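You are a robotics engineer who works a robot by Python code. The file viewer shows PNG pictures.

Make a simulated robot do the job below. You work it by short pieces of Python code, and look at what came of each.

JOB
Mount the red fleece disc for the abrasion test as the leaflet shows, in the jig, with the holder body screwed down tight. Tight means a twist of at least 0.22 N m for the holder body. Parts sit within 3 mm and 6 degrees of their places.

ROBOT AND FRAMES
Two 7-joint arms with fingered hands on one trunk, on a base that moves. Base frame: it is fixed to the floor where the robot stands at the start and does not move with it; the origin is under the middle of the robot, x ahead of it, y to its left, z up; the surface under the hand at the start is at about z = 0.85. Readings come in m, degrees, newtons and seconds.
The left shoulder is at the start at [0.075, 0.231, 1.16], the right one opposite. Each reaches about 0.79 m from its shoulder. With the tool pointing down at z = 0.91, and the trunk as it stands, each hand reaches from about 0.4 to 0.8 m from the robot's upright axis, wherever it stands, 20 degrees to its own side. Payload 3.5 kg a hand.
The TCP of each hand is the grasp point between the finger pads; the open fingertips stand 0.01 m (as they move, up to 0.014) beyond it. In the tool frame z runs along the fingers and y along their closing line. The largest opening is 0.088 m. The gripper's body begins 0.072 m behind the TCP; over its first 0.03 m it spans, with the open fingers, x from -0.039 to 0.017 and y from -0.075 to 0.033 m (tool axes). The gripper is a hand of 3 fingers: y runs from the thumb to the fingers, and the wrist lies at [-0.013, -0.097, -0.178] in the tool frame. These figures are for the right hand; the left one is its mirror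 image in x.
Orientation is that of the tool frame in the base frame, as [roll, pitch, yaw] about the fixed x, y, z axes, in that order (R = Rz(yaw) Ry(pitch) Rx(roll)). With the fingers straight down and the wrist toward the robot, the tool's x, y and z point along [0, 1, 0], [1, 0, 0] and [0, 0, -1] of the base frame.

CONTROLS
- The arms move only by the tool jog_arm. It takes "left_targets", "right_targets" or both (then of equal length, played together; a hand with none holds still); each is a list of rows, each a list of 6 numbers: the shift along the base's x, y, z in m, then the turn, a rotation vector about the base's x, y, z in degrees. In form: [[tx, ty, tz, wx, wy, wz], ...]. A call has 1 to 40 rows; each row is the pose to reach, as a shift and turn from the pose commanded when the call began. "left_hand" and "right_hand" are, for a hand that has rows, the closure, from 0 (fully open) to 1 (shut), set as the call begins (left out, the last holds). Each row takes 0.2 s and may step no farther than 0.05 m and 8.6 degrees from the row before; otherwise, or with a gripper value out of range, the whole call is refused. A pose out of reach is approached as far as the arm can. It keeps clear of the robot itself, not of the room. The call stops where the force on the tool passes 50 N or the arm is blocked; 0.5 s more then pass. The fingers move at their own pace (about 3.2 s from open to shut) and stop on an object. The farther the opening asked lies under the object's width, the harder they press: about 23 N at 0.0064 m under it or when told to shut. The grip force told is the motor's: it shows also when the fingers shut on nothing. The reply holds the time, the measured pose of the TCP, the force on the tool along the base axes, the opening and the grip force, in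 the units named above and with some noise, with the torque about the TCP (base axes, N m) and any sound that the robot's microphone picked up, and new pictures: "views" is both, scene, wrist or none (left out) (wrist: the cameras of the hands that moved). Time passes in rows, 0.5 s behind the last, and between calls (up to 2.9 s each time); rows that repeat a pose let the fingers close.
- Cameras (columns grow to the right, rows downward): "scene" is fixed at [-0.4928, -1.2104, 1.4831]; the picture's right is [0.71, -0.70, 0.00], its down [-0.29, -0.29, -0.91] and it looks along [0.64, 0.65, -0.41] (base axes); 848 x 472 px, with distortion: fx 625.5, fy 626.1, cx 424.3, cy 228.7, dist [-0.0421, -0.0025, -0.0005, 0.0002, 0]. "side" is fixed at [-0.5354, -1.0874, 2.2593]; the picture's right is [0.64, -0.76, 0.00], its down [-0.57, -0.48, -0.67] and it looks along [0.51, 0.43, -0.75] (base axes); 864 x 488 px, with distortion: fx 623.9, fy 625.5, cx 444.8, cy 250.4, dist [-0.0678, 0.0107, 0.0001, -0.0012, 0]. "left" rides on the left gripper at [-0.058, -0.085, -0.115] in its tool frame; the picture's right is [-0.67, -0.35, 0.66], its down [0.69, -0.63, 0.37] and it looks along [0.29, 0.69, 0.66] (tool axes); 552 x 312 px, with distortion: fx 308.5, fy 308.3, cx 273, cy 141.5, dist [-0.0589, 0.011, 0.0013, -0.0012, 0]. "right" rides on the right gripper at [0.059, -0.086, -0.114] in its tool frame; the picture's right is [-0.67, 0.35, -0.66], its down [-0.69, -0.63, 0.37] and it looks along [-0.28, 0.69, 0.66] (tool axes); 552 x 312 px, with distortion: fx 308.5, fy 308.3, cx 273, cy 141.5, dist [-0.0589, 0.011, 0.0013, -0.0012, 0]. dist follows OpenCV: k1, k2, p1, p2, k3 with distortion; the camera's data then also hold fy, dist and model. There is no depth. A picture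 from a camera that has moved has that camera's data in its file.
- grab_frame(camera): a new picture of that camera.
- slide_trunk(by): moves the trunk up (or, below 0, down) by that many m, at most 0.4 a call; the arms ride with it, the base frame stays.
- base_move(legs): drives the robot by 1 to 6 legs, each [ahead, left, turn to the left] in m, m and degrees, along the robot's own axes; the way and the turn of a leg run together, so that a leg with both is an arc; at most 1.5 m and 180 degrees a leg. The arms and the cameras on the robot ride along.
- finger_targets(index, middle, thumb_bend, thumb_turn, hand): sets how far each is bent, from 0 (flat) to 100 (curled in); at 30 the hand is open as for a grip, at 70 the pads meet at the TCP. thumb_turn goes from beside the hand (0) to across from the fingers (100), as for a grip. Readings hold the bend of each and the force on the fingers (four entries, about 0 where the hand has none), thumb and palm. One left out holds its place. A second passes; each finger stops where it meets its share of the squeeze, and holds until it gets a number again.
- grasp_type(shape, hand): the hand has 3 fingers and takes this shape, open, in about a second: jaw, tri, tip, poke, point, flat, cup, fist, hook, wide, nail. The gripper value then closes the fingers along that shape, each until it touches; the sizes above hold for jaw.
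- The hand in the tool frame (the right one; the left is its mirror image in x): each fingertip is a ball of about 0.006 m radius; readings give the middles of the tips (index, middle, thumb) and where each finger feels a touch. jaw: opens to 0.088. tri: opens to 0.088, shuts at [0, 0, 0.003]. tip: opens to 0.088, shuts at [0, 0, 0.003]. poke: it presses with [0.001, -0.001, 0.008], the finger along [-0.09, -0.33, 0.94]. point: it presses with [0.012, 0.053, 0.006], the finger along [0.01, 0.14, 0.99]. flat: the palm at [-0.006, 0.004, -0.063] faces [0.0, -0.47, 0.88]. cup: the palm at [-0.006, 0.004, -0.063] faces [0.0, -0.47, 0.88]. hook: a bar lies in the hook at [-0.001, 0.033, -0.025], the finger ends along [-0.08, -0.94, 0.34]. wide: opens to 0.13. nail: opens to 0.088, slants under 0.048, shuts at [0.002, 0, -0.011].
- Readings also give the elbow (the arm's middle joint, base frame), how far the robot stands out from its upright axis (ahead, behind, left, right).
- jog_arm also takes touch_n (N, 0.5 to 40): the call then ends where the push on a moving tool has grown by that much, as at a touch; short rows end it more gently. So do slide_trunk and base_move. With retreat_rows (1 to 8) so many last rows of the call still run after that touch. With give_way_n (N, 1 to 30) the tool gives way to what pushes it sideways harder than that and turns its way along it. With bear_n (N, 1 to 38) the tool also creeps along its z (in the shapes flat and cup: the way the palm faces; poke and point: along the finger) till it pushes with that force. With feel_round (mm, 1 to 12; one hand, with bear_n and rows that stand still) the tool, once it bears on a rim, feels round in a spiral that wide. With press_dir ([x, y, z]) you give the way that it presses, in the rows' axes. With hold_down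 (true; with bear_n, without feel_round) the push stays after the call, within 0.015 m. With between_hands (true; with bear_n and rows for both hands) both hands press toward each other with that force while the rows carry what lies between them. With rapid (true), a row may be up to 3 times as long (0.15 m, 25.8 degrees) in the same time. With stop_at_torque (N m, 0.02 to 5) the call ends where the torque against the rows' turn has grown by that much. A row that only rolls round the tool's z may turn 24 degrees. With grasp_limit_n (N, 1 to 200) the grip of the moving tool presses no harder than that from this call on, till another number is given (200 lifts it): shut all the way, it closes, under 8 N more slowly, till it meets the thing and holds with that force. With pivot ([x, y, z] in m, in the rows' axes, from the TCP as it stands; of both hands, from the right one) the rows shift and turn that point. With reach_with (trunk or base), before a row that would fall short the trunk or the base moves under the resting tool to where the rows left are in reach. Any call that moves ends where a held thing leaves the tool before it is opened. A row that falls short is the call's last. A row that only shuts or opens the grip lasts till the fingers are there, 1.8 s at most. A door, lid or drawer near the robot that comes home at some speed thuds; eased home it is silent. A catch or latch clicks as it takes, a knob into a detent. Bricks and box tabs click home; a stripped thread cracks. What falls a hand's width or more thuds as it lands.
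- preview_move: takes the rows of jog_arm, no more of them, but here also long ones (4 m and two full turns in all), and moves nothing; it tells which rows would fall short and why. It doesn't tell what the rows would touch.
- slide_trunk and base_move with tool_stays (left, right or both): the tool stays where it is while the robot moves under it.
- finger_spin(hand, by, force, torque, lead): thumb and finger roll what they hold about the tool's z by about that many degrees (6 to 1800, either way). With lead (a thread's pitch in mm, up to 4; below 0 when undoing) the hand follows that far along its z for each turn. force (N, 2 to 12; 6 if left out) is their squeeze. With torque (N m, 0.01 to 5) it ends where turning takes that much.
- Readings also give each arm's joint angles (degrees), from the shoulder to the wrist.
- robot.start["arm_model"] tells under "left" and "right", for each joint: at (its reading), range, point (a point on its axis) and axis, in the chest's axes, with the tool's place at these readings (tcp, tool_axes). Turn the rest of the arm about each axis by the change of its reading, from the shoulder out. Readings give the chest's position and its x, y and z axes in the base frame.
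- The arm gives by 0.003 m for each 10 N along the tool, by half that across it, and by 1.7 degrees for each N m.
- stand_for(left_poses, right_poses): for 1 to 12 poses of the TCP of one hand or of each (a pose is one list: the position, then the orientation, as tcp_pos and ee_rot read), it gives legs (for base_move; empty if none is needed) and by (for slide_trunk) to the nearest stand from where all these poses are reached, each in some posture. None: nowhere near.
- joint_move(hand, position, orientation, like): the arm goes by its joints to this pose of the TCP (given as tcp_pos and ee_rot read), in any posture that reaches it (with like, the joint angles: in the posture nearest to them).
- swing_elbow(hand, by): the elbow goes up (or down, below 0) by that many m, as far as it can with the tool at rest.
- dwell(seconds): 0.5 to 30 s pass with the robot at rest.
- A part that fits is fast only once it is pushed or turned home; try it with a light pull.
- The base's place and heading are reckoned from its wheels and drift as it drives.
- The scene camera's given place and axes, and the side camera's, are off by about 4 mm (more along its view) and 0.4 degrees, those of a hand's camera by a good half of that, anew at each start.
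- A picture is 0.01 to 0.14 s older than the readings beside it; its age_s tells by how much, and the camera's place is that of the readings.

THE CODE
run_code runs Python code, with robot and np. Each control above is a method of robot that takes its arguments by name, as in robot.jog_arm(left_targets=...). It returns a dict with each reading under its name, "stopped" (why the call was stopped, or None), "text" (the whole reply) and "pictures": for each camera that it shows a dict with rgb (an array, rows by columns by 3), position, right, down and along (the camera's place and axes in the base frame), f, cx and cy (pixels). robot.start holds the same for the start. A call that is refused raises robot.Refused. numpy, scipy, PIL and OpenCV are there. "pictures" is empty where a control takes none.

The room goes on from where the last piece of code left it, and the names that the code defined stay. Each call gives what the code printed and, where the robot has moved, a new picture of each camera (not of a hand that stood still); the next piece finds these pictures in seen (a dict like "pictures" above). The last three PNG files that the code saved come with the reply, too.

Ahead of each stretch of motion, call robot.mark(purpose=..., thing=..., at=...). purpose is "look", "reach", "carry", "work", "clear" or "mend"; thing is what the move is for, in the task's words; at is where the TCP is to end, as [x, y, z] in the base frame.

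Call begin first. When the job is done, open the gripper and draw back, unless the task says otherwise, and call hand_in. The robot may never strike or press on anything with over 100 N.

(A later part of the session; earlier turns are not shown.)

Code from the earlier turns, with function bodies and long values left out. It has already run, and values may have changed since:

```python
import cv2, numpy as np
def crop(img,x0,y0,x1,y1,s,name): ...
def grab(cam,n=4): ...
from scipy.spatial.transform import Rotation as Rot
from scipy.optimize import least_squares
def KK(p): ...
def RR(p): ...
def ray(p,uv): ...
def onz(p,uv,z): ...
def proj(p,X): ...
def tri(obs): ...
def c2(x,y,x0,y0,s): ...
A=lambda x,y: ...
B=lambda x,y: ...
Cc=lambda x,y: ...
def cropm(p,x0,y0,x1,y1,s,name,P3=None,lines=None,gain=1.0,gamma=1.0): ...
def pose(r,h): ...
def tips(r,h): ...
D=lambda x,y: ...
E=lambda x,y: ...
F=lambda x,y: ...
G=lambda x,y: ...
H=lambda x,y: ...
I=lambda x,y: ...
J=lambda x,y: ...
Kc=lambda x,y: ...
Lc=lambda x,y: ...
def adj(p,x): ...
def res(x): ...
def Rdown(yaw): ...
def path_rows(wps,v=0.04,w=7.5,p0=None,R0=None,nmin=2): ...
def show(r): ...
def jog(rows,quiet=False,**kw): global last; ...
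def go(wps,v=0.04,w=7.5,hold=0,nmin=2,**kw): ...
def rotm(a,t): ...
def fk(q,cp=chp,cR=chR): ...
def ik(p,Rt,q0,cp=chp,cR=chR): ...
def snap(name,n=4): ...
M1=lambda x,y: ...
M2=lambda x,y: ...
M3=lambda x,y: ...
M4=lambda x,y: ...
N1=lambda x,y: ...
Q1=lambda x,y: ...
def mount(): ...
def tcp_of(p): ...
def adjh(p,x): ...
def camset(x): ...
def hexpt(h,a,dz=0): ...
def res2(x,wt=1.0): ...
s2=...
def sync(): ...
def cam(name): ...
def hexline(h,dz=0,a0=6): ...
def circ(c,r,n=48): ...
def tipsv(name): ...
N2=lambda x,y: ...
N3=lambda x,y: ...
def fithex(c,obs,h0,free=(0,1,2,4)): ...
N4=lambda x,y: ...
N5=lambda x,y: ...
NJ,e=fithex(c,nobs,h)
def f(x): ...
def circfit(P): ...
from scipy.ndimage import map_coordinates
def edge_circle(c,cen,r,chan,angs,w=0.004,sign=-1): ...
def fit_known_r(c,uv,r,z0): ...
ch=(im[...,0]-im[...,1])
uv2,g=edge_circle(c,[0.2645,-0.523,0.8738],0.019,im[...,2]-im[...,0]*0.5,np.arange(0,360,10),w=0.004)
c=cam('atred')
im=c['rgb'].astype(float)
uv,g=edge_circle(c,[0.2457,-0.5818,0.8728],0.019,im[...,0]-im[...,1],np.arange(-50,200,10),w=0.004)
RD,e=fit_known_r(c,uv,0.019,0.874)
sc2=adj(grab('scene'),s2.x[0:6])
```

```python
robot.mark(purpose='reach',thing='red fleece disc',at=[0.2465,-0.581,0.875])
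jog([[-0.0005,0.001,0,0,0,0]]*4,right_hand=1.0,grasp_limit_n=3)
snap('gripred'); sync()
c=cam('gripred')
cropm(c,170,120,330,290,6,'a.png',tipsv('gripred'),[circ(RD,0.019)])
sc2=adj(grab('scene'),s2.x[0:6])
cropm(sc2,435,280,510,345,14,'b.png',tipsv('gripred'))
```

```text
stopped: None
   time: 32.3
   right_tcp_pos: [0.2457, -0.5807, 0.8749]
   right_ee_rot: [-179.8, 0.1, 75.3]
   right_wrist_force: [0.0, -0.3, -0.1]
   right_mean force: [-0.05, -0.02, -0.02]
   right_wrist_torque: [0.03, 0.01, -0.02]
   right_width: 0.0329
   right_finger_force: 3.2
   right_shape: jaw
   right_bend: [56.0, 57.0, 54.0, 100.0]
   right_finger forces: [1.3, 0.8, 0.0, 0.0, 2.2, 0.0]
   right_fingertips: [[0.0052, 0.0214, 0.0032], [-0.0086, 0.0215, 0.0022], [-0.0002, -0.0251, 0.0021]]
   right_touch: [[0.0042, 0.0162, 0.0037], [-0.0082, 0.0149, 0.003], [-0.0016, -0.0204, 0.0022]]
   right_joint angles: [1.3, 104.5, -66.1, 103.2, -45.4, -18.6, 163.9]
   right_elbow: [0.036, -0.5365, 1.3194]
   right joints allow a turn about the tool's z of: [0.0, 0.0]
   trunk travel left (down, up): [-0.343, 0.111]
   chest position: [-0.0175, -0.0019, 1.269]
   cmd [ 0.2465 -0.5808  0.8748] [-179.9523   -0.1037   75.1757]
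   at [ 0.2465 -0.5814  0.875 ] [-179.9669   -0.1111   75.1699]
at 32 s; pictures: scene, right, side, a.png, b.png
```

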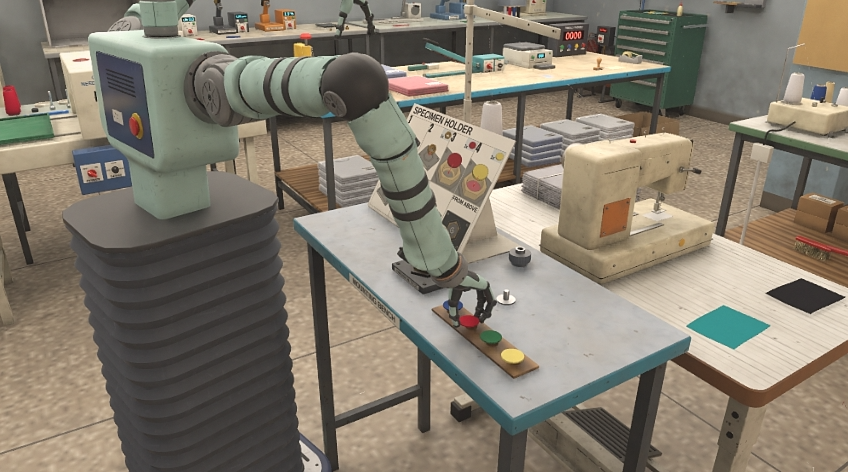

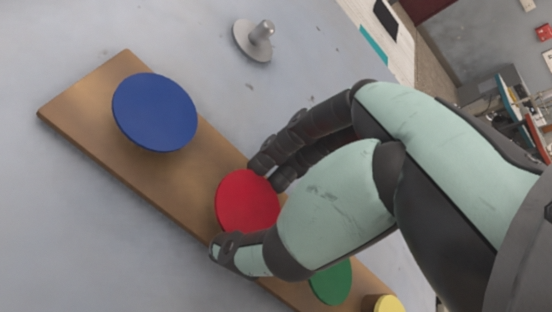

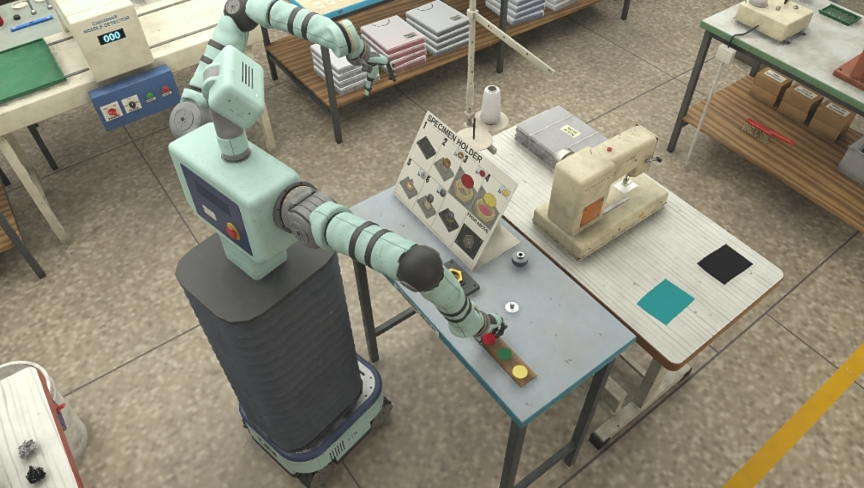

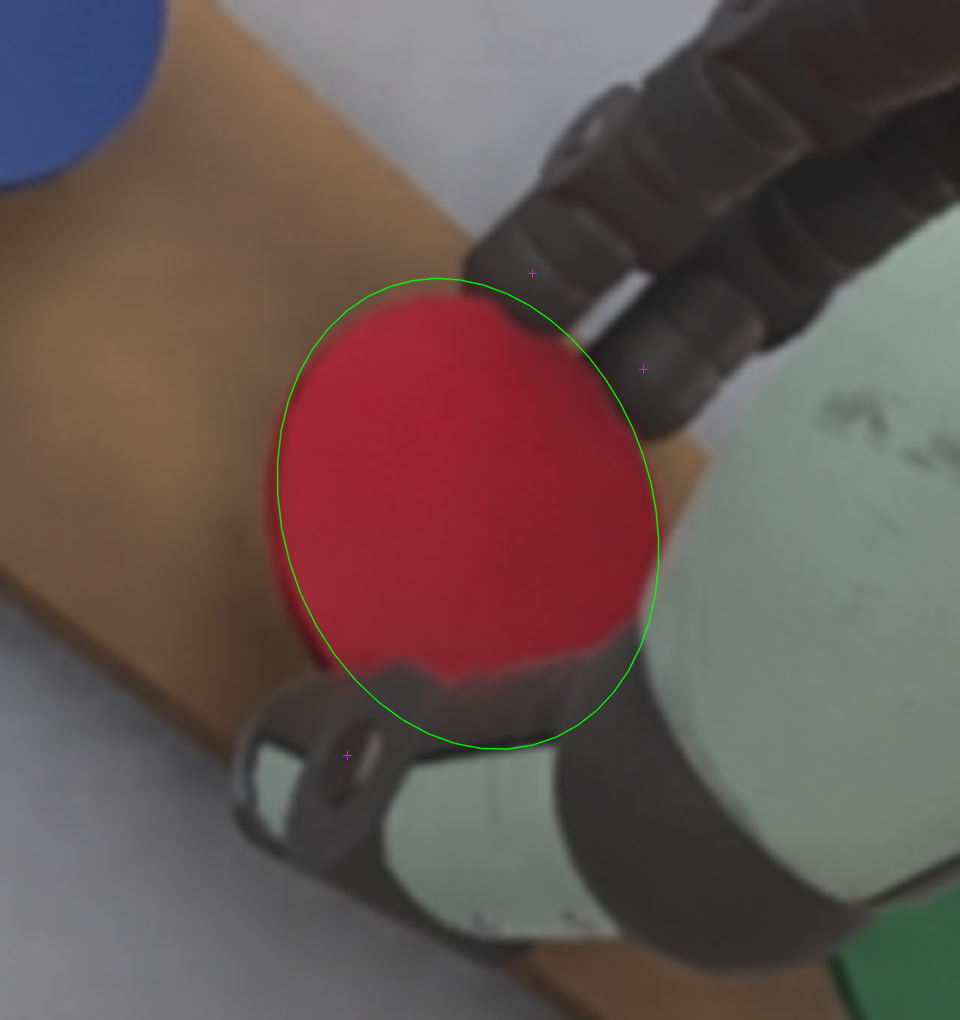

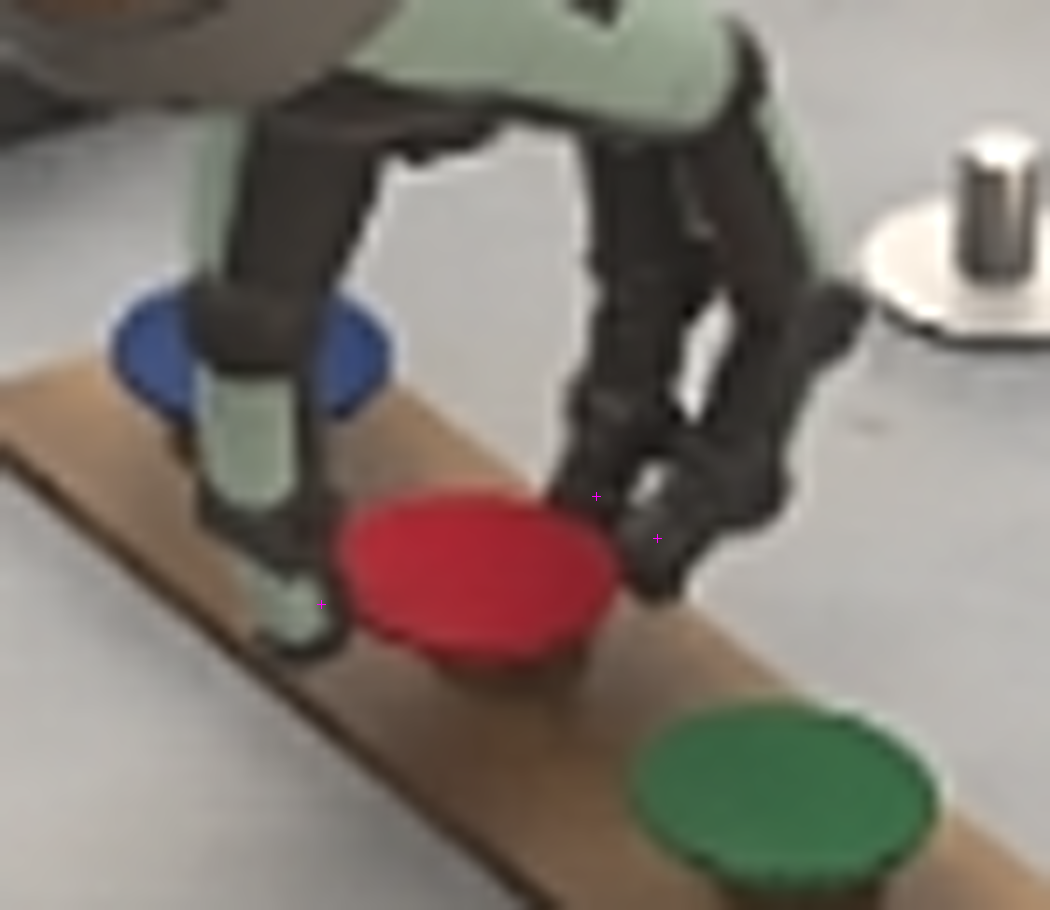

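```python
tp=sync()
NC=np.array([0.3398,-0.3783,0.882])
tgt=NC-Rdown(77).apply([-0.0013,-0.0022,0]); tgt[2]=0.906
wps=[([tp[0],tp[1],0.898],75),([0.292,-0.48,0.922],76),([tgt[0]-0.002,tgt[1]-0.004,0.915],77),(tgt,77)]
t=robot.preview_move(right_targets=path_rows(wps,v=0.025).tolist())['text']; print(t)
if 'every row' in t:
    robot.mark(purpose='carry',thing='red fleece disc',at=[tgt[0],tgt[1],0.892])
    go(wps,v=0.025,hold=1)
    snap('redover'); sync()
    c=cam('redover')
    cropm(c,150,120,320,290,6,'a.png',tipsv('redover'))
    sc2=adj(grab('scene'),s2.x[0:6])
    cropm(sc2,395,225,465,290,15,'b.png',tipsv('redover'))
```

```text
at [ 0.2465 -0.5814  0.875 ] [-179.9669   -0.1111   75.1699]
every row is in reach
right fingertips at the last pose, as now bent (base frame): [[0.363, -0.377, 0.902], [0.359, -0.39, 0.902], [0.317, -0.371, 0.903]]
stopped: None
   time: 35.2
   right_tcp_pos: [0.3416, -0.3768, 0.906]
   right_ee_rot: [-180.0, 0.3, 76.8]
   right_wrist_force: [0.2, 0.3, 0.2]
   right_wrist_torque: [0.01, -0.01, -0.05]
   right_width: 0.0315
   right_finger_force: 3.1
   right_shape: jaw
   right_bend: [56.0, 56.0, 54.0, 100.0]
   right_finger forces: [1.6, 1.4, 0.0, 0.0, 2.9, 0.1]
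   right_fingertips: [[0.0053, 0.0209, 0.0037], [-0.0086, 0.0215, 0.0022], [0.0006, -0.0236, 0.0019]]
   right_touch: [[0.0038, 0.0172, 0.0038], [-0.0076, 0.0169, 0.0026], [-0.0006, -0.0207, 0.0013]]
   right_joint angles: [22.4, 89.4, -62.1, 128.2, 31.1, -59.9, 110.3]
   right_elbow: [0.0826, -0.5368, 1.2543]
   right joints allow a turn about the tool's z of: [60.0, -40.0]
   trunk travel left (down, up): [-0.343, 0.111]
   chest position: [-0.0177, -0.0025, 1.2683]
   cmd [ 0.3422 -0.3775  0.906 ] [180.   0.  77.]
   at [ 0.342  -0.3767  0.905 ] [179.9088   0.2344  76.7534]
at 35 s; pictures: scene, right, side, a.png, b.png
```

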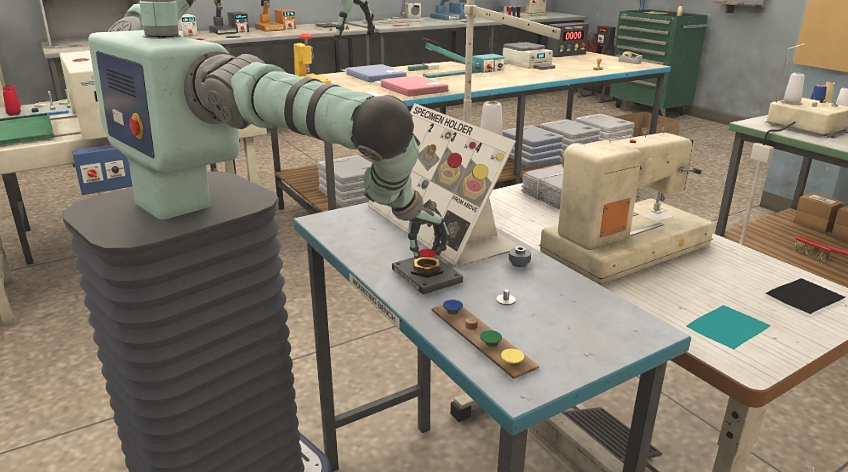

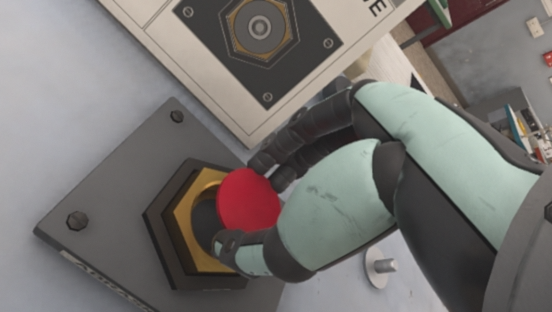

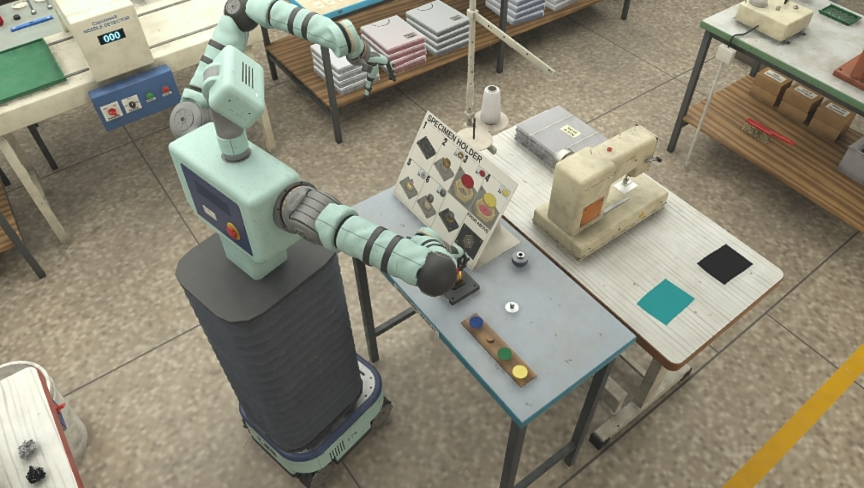

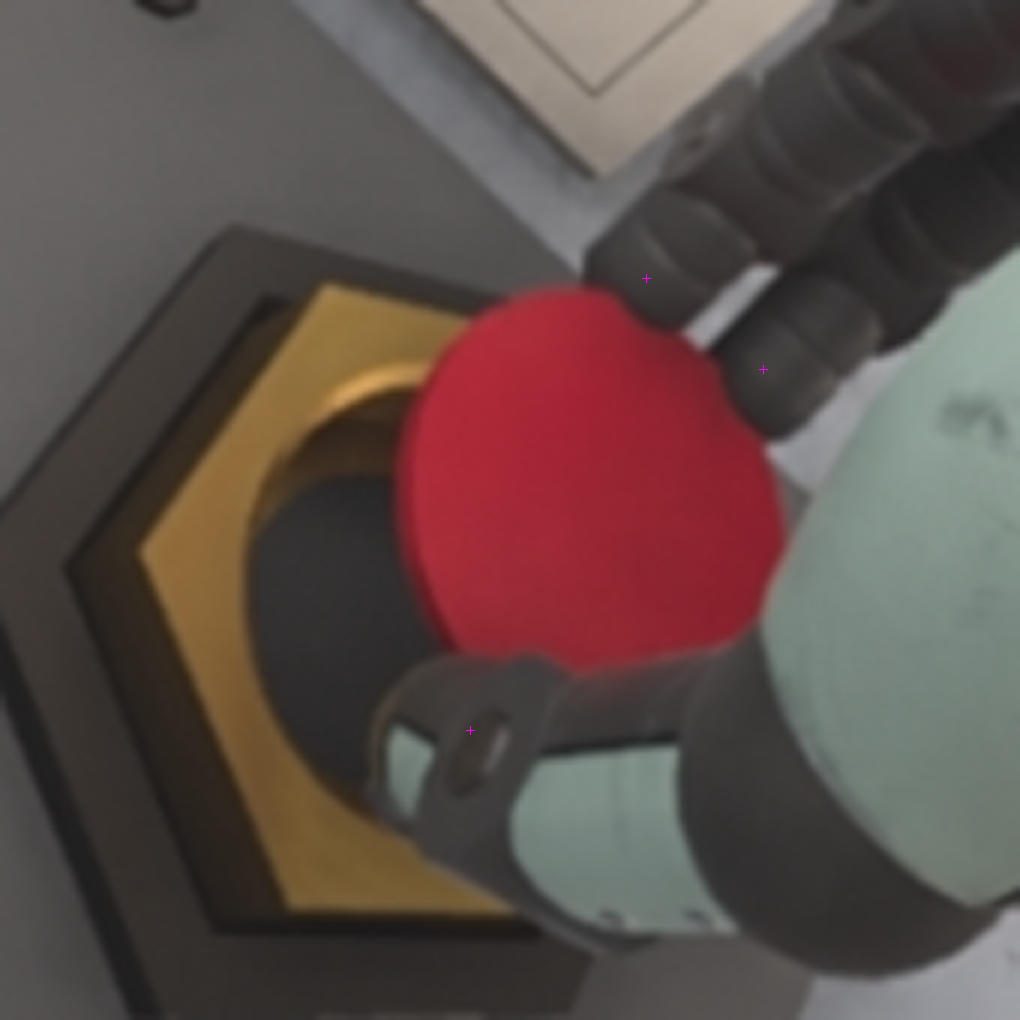

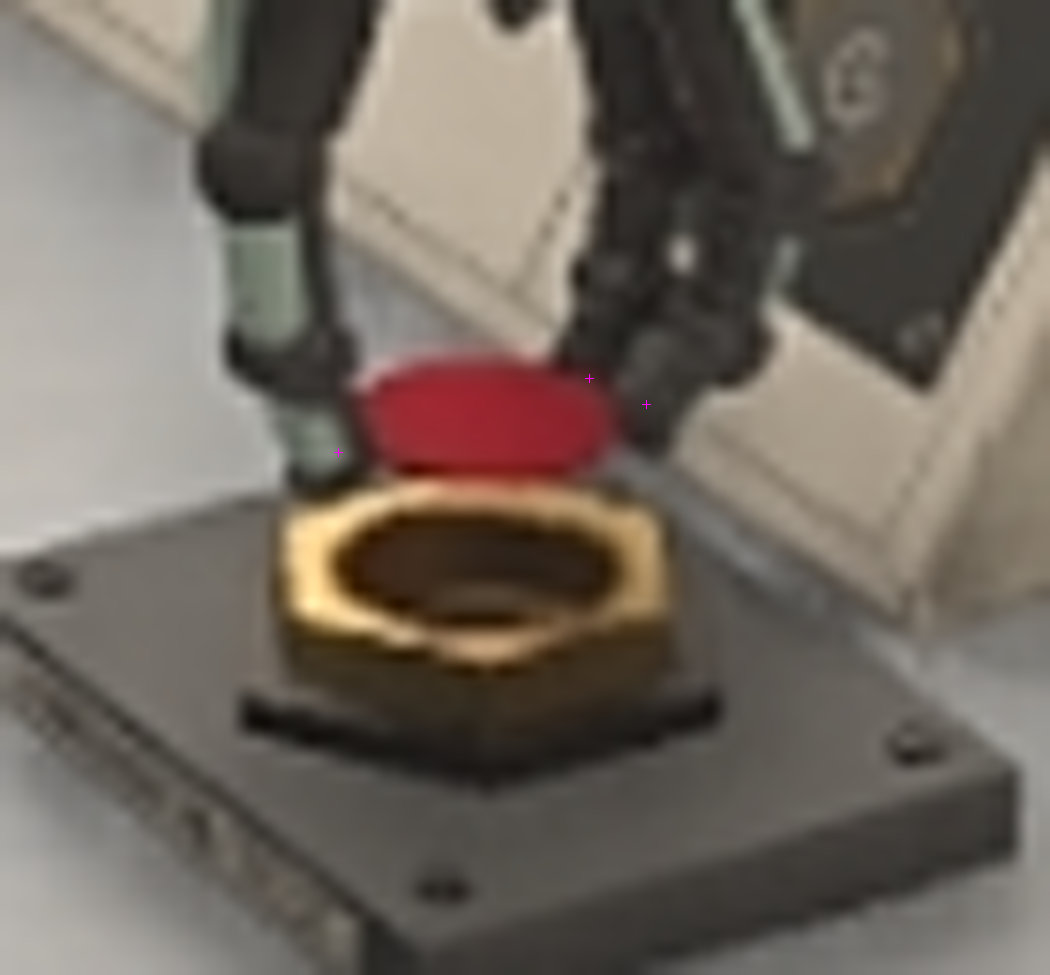

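```python
N6=lambda x,y:c2(x,y,150,120,6); S6=lambda x,y:c2(x,y,395,225,15)
c=cam('redover'); im=c['rgb'].astype(float)
h,e=fithex(c,[(N6(330,282),47,0),(N6(139,551),107,0),(N6(288,910),167,0)],NJ); print('nut',h,e)
pts_=[N6(575,286),N6(480,318),N6(430,385),N6(412,480),N6(425,570),N6(458,638),N6(786,520),N6(772,460)]
d,e=fit_known_r(c,pts_,0.019,0.903); print('disc',d,e,'offset',d-h[:3])
n3=tri([(c,proj(c,h[:3])[0]),(sc2,S6(476,570))]); d3=tri([(c,proj(c,d)[0]),(sc2,S6(486,414))]); print(n3,d3,'offset',d3[0]-n3[0])
def fit_disc_tilt(c,uv,r,x0):
    def f(x):
        n=Rot.from_rotvec([x[3],x[4],0],degrees=True).apply([0,0,1]); dd=ray(c,uv); o=c['position']
        P3=o+dd*(((x[:3]-o)@n)/(dd@n))[:,None]; return (np.linalg.norm(P3-x[:3],axis=1)-r)*1000
    s=least_squares(f,np.r_[x0,0,0],x_scale='jac'); return s.x,np.abs(s.fun).mean()
print(fit_disc_tilt(c,pts_,0.019,d))
cropm(sc2,405,240,450,280,22,'b.png',None,[circ(d3[0],0.019),circ(n3[0],0.0212),hexline(np.r_[n3[0],0.0302,0.3],0,47)])
```

```text
nut [ 0.3375 -0.3783  0.8822  0.0302  0.1563] 0.2051786471937175
disc [ 0.3403 -0.3775  0.904 ] 0.04757371699122895 offset [0.0028 0.0008 0.0217]
(array([ 0.3382, -0.3791,  0.8808]), array([0., 0.])) (array([ 0.3409, -0.3779,  0.9037]), array([0.0004, 0.0004])) offset [0.0027 0.0012 0.0229]
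(array([ 0.3413, -0.3782,  0.9026, -1.1657,  0.0914]), np.float64(0.03202702599335418))
at 35 s; pictures: b.png
```

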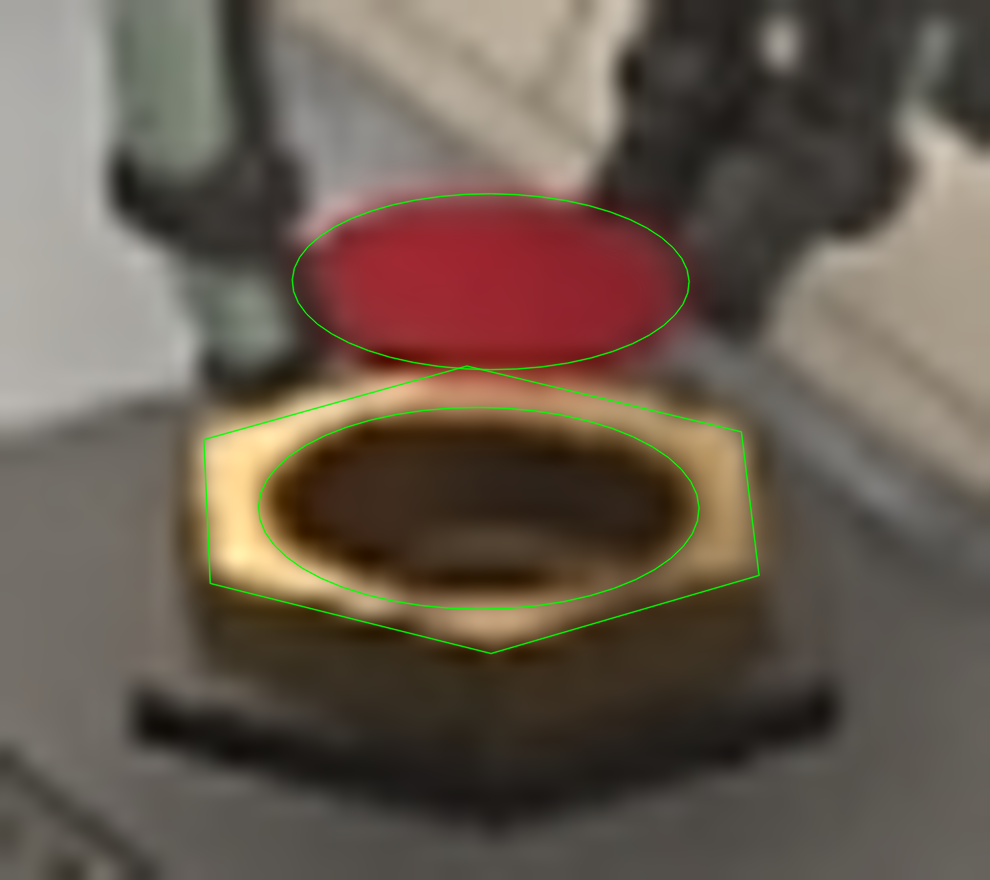

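```python
tp=sync()
t2=tp+[-0.0028,-0.001,-0.0122]
robot.mark(purpose='carry',thing='red fleece disc',at=t2.tolist())
go([(t2,76.8)],v=0.005,hold=1)
snap('redover2'); sync()
c=cam('redover2')
cropm(c,150,120,320,290,6,'a.png',tipsv('redover2'),gain=1.3)
sc2=adj(grab('scene'),s2.x[0:6])
cropm(sc2,405,240,450,280,22,'b.png')
```

```text
at [ 0.342  -0.3767  0.905 ] [179.9088   0.2344  76.7534]
stopped: None
   time: 36.6
   right_tcp_pos: [0.3379, -0.3783, 0.8931]
   right_ee_rot: [179.9, 0.2, 76.8]
   right_wrist_force: [-0.8, 0.0, -0.3]
   right_wrist_torque: [0.02, -0.02, 0.0]
   right_width: 0.0311
   right_finger_force: 3.1
   right_shape: jaw
   right_bend: [56.0, 57.0, 54.0, 100.0]
   right_finger forces: [1.5, 1.5, 0.0, 0.0, 3.0, 0.0]
   right_fingertips: [[0.0053, 0.0209, 0.0037], [-0.0087, 0.0201, 0.0033], [0.0009, -0.0244, 0.0025]]
   right_touch: [[0.0043, 0.0161, 0.0041], [-0.0082, 0.0165, 0.003], [0.0, -0.02, 0.0031]]
   right_joint angles: [20.7, 88.1, -62.4, 126.8, 28.2, -59.0, 110.9]
   right_elbow: [0.082, -0.5361, 1.2445]
   right joints allow a turn about the tool's z of: [60.0, -40.0]
   trunk travel left (down, up): [-0.343, 0.111]
   chest position: [-0.0179, -0.0025, 1.2683]
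   cmd [ 0.3392 -0.3777  0.8928] [180.    0.   76.8]
   at [ 0.3393 -0.378   0.8933] [-179.9598    0.201    76.7545]
at 37 s; pictures: scene, right, side, a.png, b.png
```

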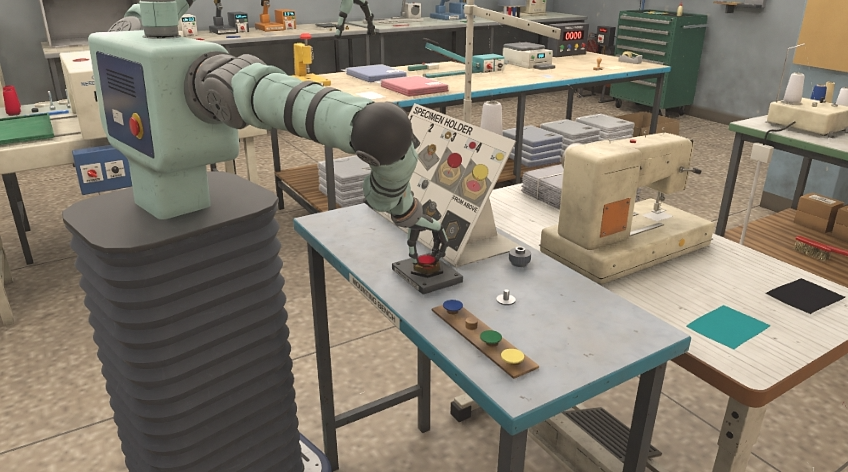

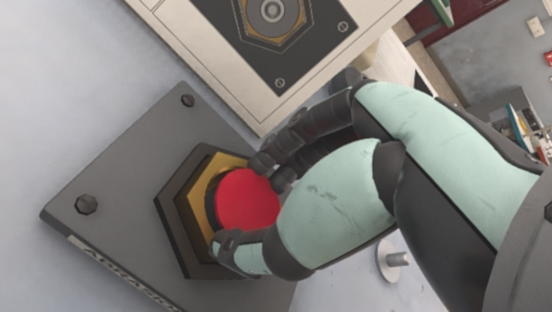

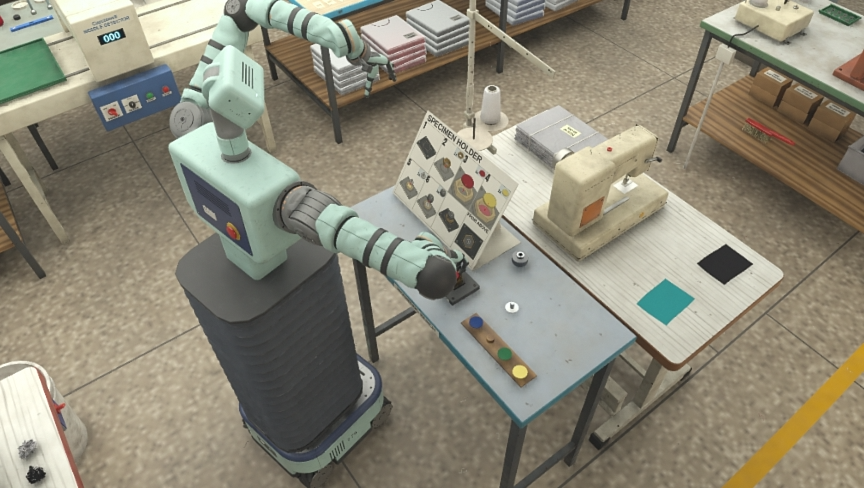

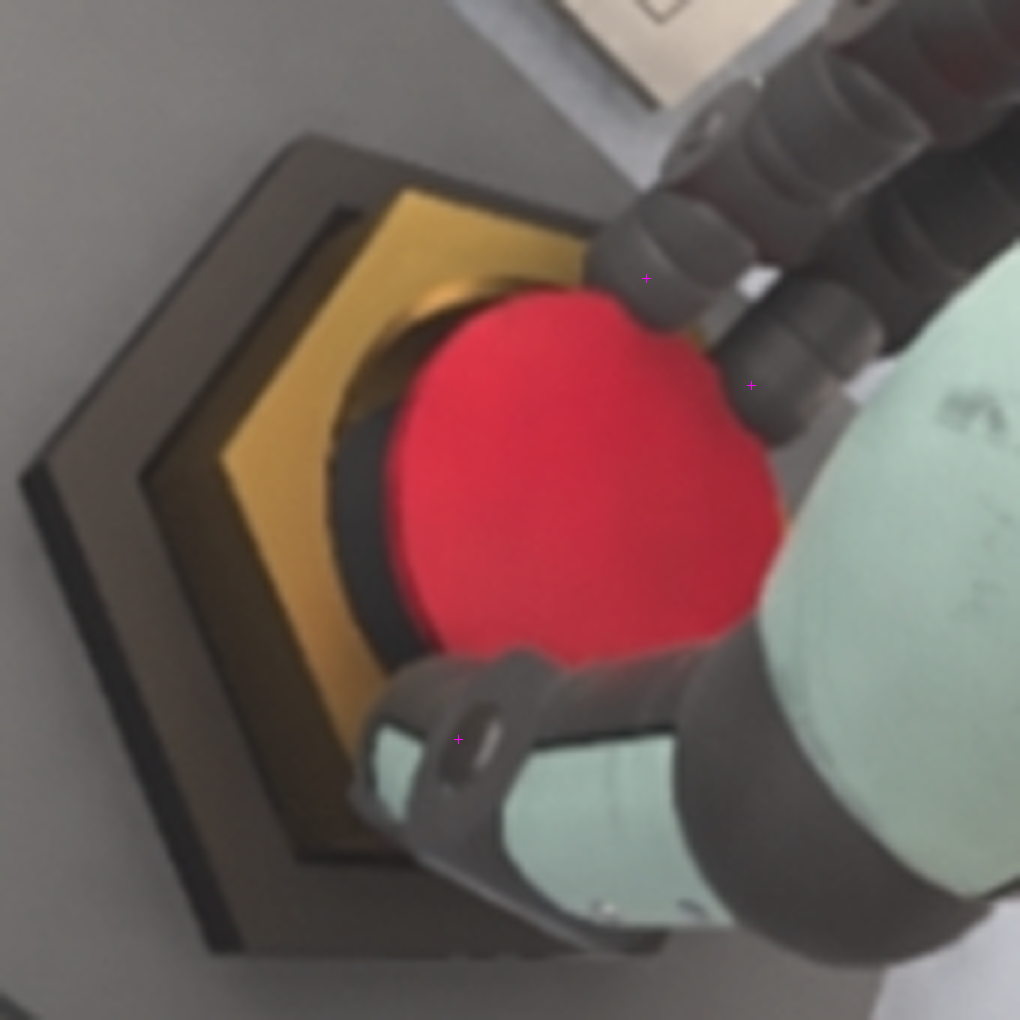

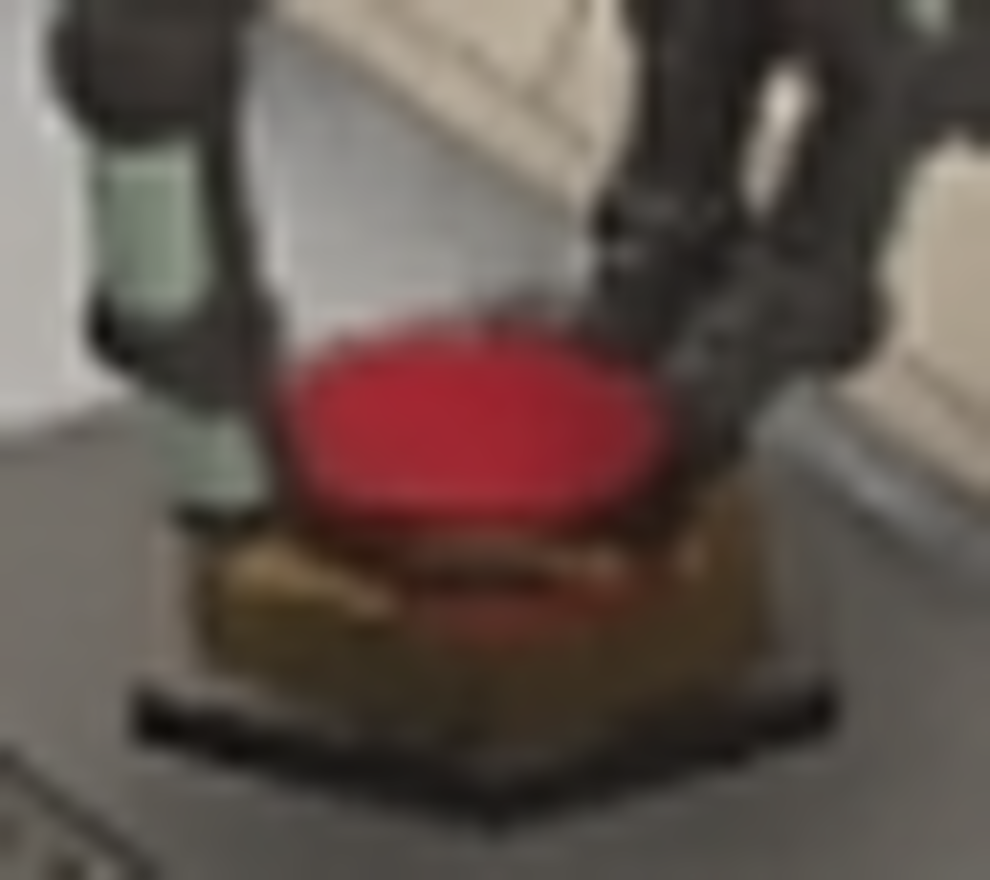

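```python
S7=lambda x,y:c2(x,y,405,240,22)
NUT_SC=S6(476,570)
def nutfit(c,nobs,jobs):
    # nut top corners plus the jig's outer rim corners as one rigid body
    def f(x):
        h=np.r_[x[:3],0.0302,x[3]]; j=np.r_[x[:3]+JREL[:3],JREL[3],x[3]+JREL[4]]
        return np.concatenate([proj(c,hexpt(h,a))[0]-uv for uv,a in nobs]+[proj(c,hexpt(j,a))[0]-uv for uv,a in jobs])
    s=least_squares(f,[0.338,-0.378,0.882,0],x_scale='jac'); return s.x,np.sqrt(np.mean(s.fun**2))
V3=[('nutleft',[(N5(612,357),47),(N5(783,514),-13),(N5(390,435),107),(N5(357,724),167)],[(N5(575,315),47),(N5(291,403),107),(N5(234,776),167),(N5(522,993),227)]),
('redover',[(N6(330,282),47),(N6(139,551),107),(N6(288,910),167)],[(N6(237,223),47)]),
('redover2',[(N6(408,188),47),(N6(220,458),107)],[(N6(309,130),47),(N6(45,459),107),(N6(243,953),167)])]
def f(x):
    r=[]
    for i,(v,no,jo_) in enumerate(V3):
        y=x[5+4*i:9+4*i]; h=np.r_[y[:3],0.0302,y[3]]; j=np.r_[y[:3]+x[:3],x[3],y[3]+x[4]]; c=cam(v)
        r+=[proj(c,hexpt(h,a))[0]-uv for uv,a in no]+[proj(c,hexpt(j,a))[0]-uv for uv,a in jo_]
    return np.r_[np.concatenate(r),x[:2]/0.002]
s=least_squares(f,np.r_[0,0,-0.01,0.0395,0,[0.338,-0.378,0.882,0]*3],x_scale='jac'); JREL=s.x[:5]; print(JREL,s.x[5:].reshape(3,4),np.sqrt(np.mean(s.fun**2)))
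n=s.x[13:16]; c=cam('redover2')
pts_=[N6(565,290),N6(475,318),N6(420,388),N6(402,480),N6(415,570),N6(448,645),N6(783,520),N6(768,460)]
d,e=fit_known_r(c,pts_,0.019,0.892); print('disc',d,e,'offset',d-n)
n3=tri([(c,proj(c,n)[0]),(sc2,NUT_SC)]); d3=tri([(c,proj(c,d)[0]),(sc2,S7(472,420))]); print(n3,d3,'offset',d3[0]-n3[0])
```

```text
[ 0.0006 -0.0002 -0.0111  0.0395 -0.6327] [[ 0.3383 -0.3779  0.8843  0.4086]
 [ 0.3375 -0.3783  0.8823  0.2115]
 [ 0.3386 -0.378   0.8842  0.4749]] 0.19117578349600647
disc [ 0.3363 -0.3776  0.8935] 0.08619270476913424 offset [-0.0023  0.0004  0.0093]
(array([ 0.3392, -0.3791,  0.8812]), array([0.001, 0.001])) (array([ 0.3375, -0.3792,  0.8906]), array([0.0003, 0.0003])) offset [-0.0017 -0.0001  0.0094]
at 37 s; pictures: none, as the robot has not moved
```

```python
robot.mark(purpose='carry',thing='red fleece disc',at=[0.341,-0.378,0.8925])
jog([[0.001,-0.0001,-0.0005,0,0,0],[0.0018,-0.0002,-0.0009,0,0,0]])
snap('redover3'); sync()
c=cam('redover3')
cropm(c,150,120,320,290,6,'a.png',tipsv('redover3'),gain=1.3)
sc2=adj(grab('scene'),s2.x[0:6])
cropm(sc2,405,240,450,280,22,'b.png')
```

```text
stopped: None
   time: 37.2
   right_tcp_pos: [0.3408, -0.3781, 0.8916]
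   right_ee_rot: [179.9, 0.2, 76.8]
   right_wrist_force: [-0.5, -0.9, 0.3]
   right_wrist_torque: [0.04, 0.0, 0.01]
   right_width: 0.0311
   right_finger_force: 3.2
   right_shape: jaw
   right_bend: [57.0, 57.0, 54.0, 100.0]
   right_finger forces: [1.9, 1.4, 0.1, 0.0, 3.0, 0.0]
   right_fingertips: [[0.0047, 0.0196, 0.0038], [-0.0087, 0.0201, 0.0033], [0.0009, -0.0244, 0.0025]]
   right_touch: [[0.0032, 0.0174, 0.0041], [-0.0087, 0.0162, 0.0027], [-0.0001, -0.0198, 0.0029]]
   right_joint angles: [20.9, 87.8, -62.4, 126.4, 28.4, -58.9, 110.6]
   right_elbow: [0.0838, -0.5336, 1.2421]
   right joints allow a turn about the tool's z of: [60.0, -40.0]
   trunk travel left (down, up): [-0.343, 0.111]
   chest position: [-0.018, -0.0024, 1.2683]
   cmd [ 0.3411 -0.3782  0.8924] [-179.9598    0.201    76.7545]
   at [ 0.3405 -0.3787  0.8936] [179.8813   0.1968  76.6981]
at 37 s; pictures: scene, side, a.png, b.png
```

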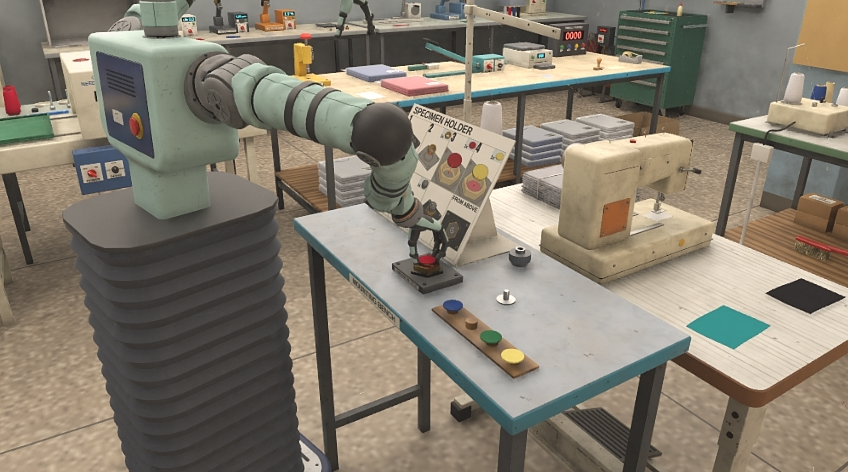

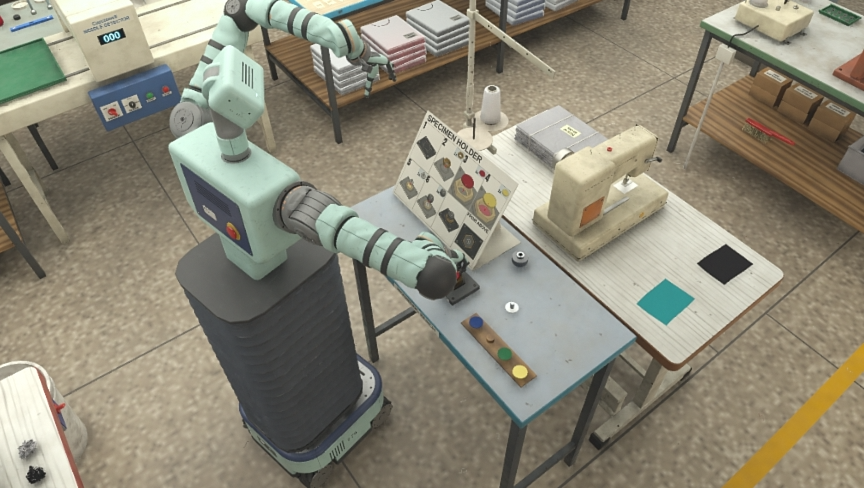

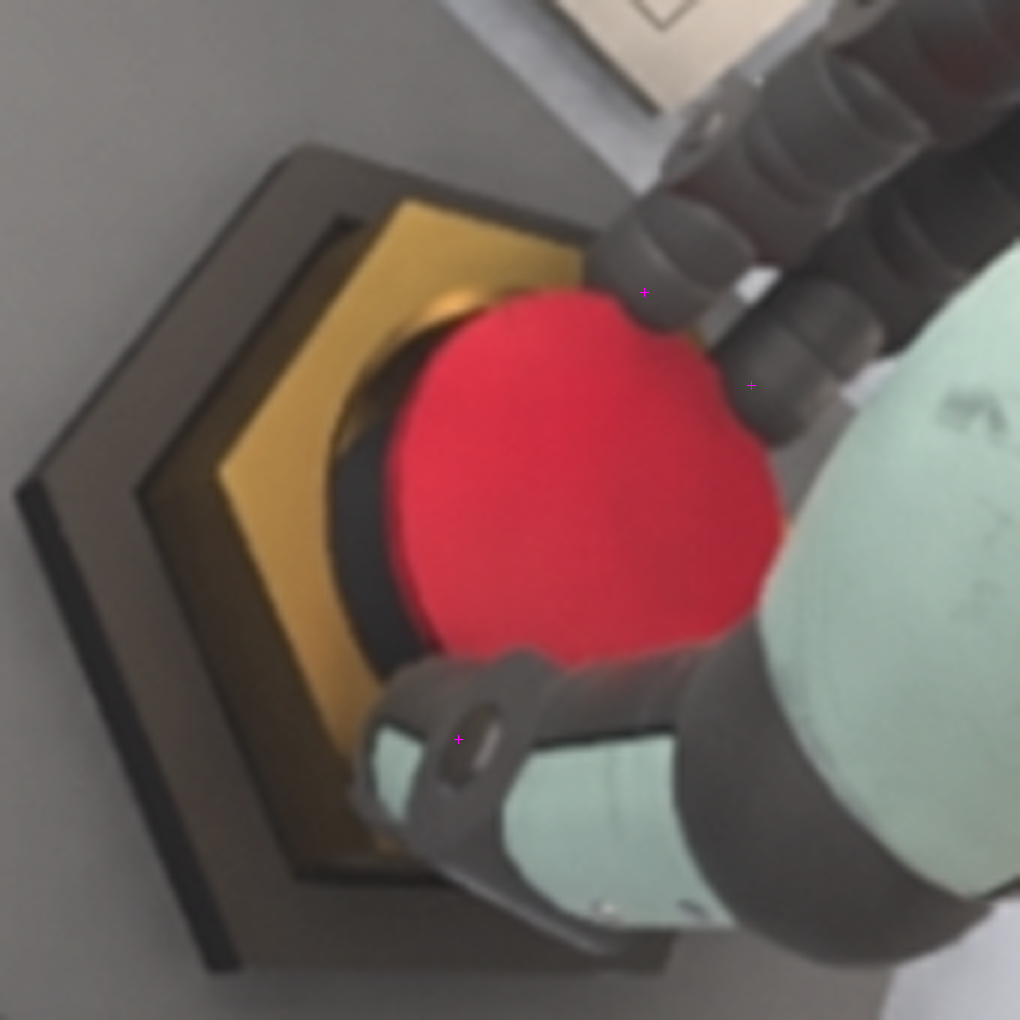

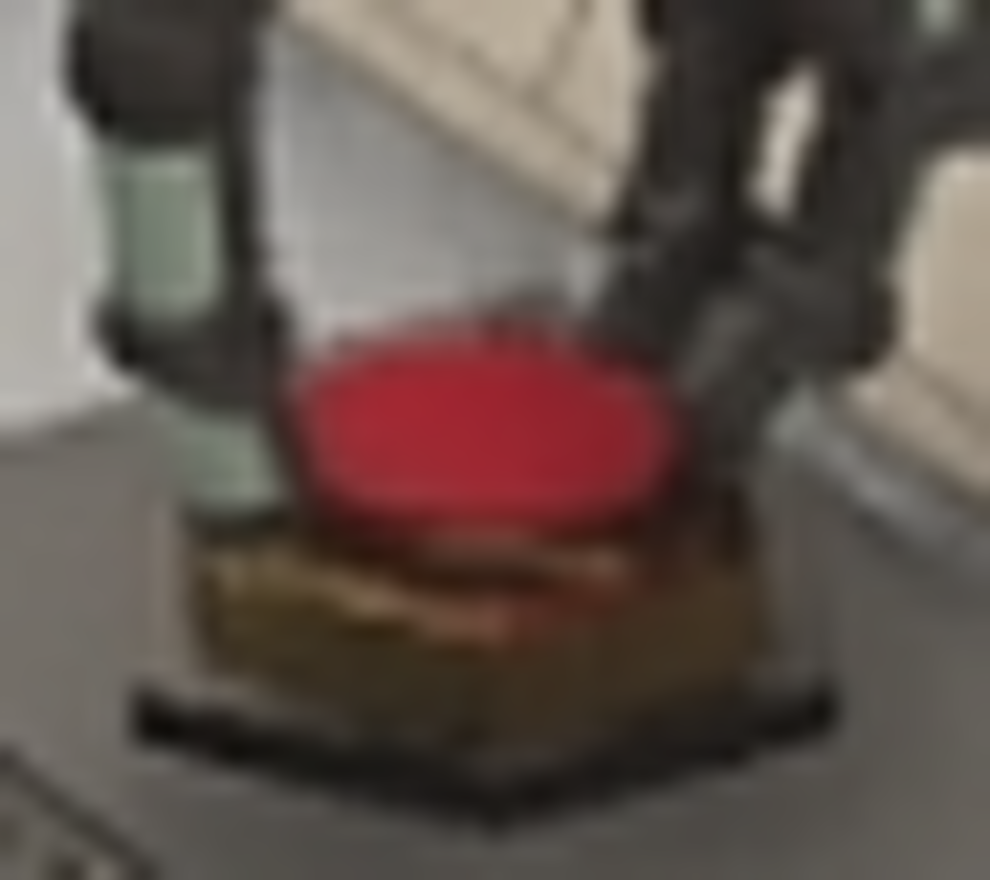

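```python
n,e=nutfit(c,[(N6(408,198),47),(N6(217,473),107)],[(N6(308,139),47),(N6(41,473),107),(N6(240,972),167)])
d,e2=fit_known_r(c,pts_,0.019,0.892); off=d-n[:3]; print(n,e,d,'offset',off)
if np.linalg.norm(off[:2])<0.001:
    robot.mark(purpose='clear',thing='red fleece disc',at=[0.341,-0.378,0.893])
    jog([[0,0,0,0,0,0]]*3,right_hand=0.38)
    snap('redin'); sync()
    cropm(cam('redin'),150,120,320,290,6,'a.png',tipsv('redin'),gain=1.3)
    cropm(adj(grab('scene'),s2.x[0:6]),405,240,450,280,22,'b.png')
```

```text
[ 0.3384 -0.3787  0.8853  0.3054] 0.18644267354215494 [ 0.3374 -0.3782  0.894 ] offset [-0.001   0.0004  0.0087]
at 37 s; pictures: none, as the robot has not moved
```

```python
robot.mark(purpose='clear',thing='red fleece disc',at=[0.341,-0.379,0.893])
jog([[0.0005,-0.0001,0,0,0,0]]*3,right_hand=0.38)
snap('redin'); sync()
cropm(cam('redin'),150,120,320,290,6,'a.png',tipsv('redin'),gain=1.3)
cropm(adj(grab('scene'),s2.x[0:6]),405,240,450,280,22,'b.png')
```

```text
stopped: None
   time: 38.8
   right_tcp_pos: [0.3408, -0.3781, 0.8915]
   right_ee_rot: [179.9, 0.2, 76.8]
   right_wrist_force: [-0.3, -0.5, 0.0]
   right_mean force: [-0.17, 0.17, -0.03]
   right_wrist_torque: [0.0, 0.01, 0.03]
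   right_width: 0.0569
   right_finger_force: 0.1
   right_shape: jaw
   right_bend: [45.0, 45.0, 44.0, 99.0]
   right_finger forces: [0.0, 0.1, 0.0, 0.0, 0.1, 0.0]
   right_fingertips: [[0.0045, 0.0326, 0.0034], [-0.0093, 0.0326, 0.0027], [-0.0001, -0.0353, 0.0034]]
   right_joint angles: [20.9, 87.8, -62.4, 126.4, 28.4, -58.9, 110.7]
   right_elbow: [0.0838, -0.5336, 1.2421]
   right joints allow a turn about the tool's z of: [60.0, -40.0]
   trunk travel left (down, up): [-0.343, 0.111]
   chest position: [-0.0179, -0.0025, 1.2683]
   cmd [ 0.341  -0.3788  0.8936] [179.8813   0.1968  76.6981]
   at [ 0.3405 -0.3787  0.8936] [179.8778   0.207   76.7084]
at 39 s; pictures: scene, right, side, a.png, b.png
```

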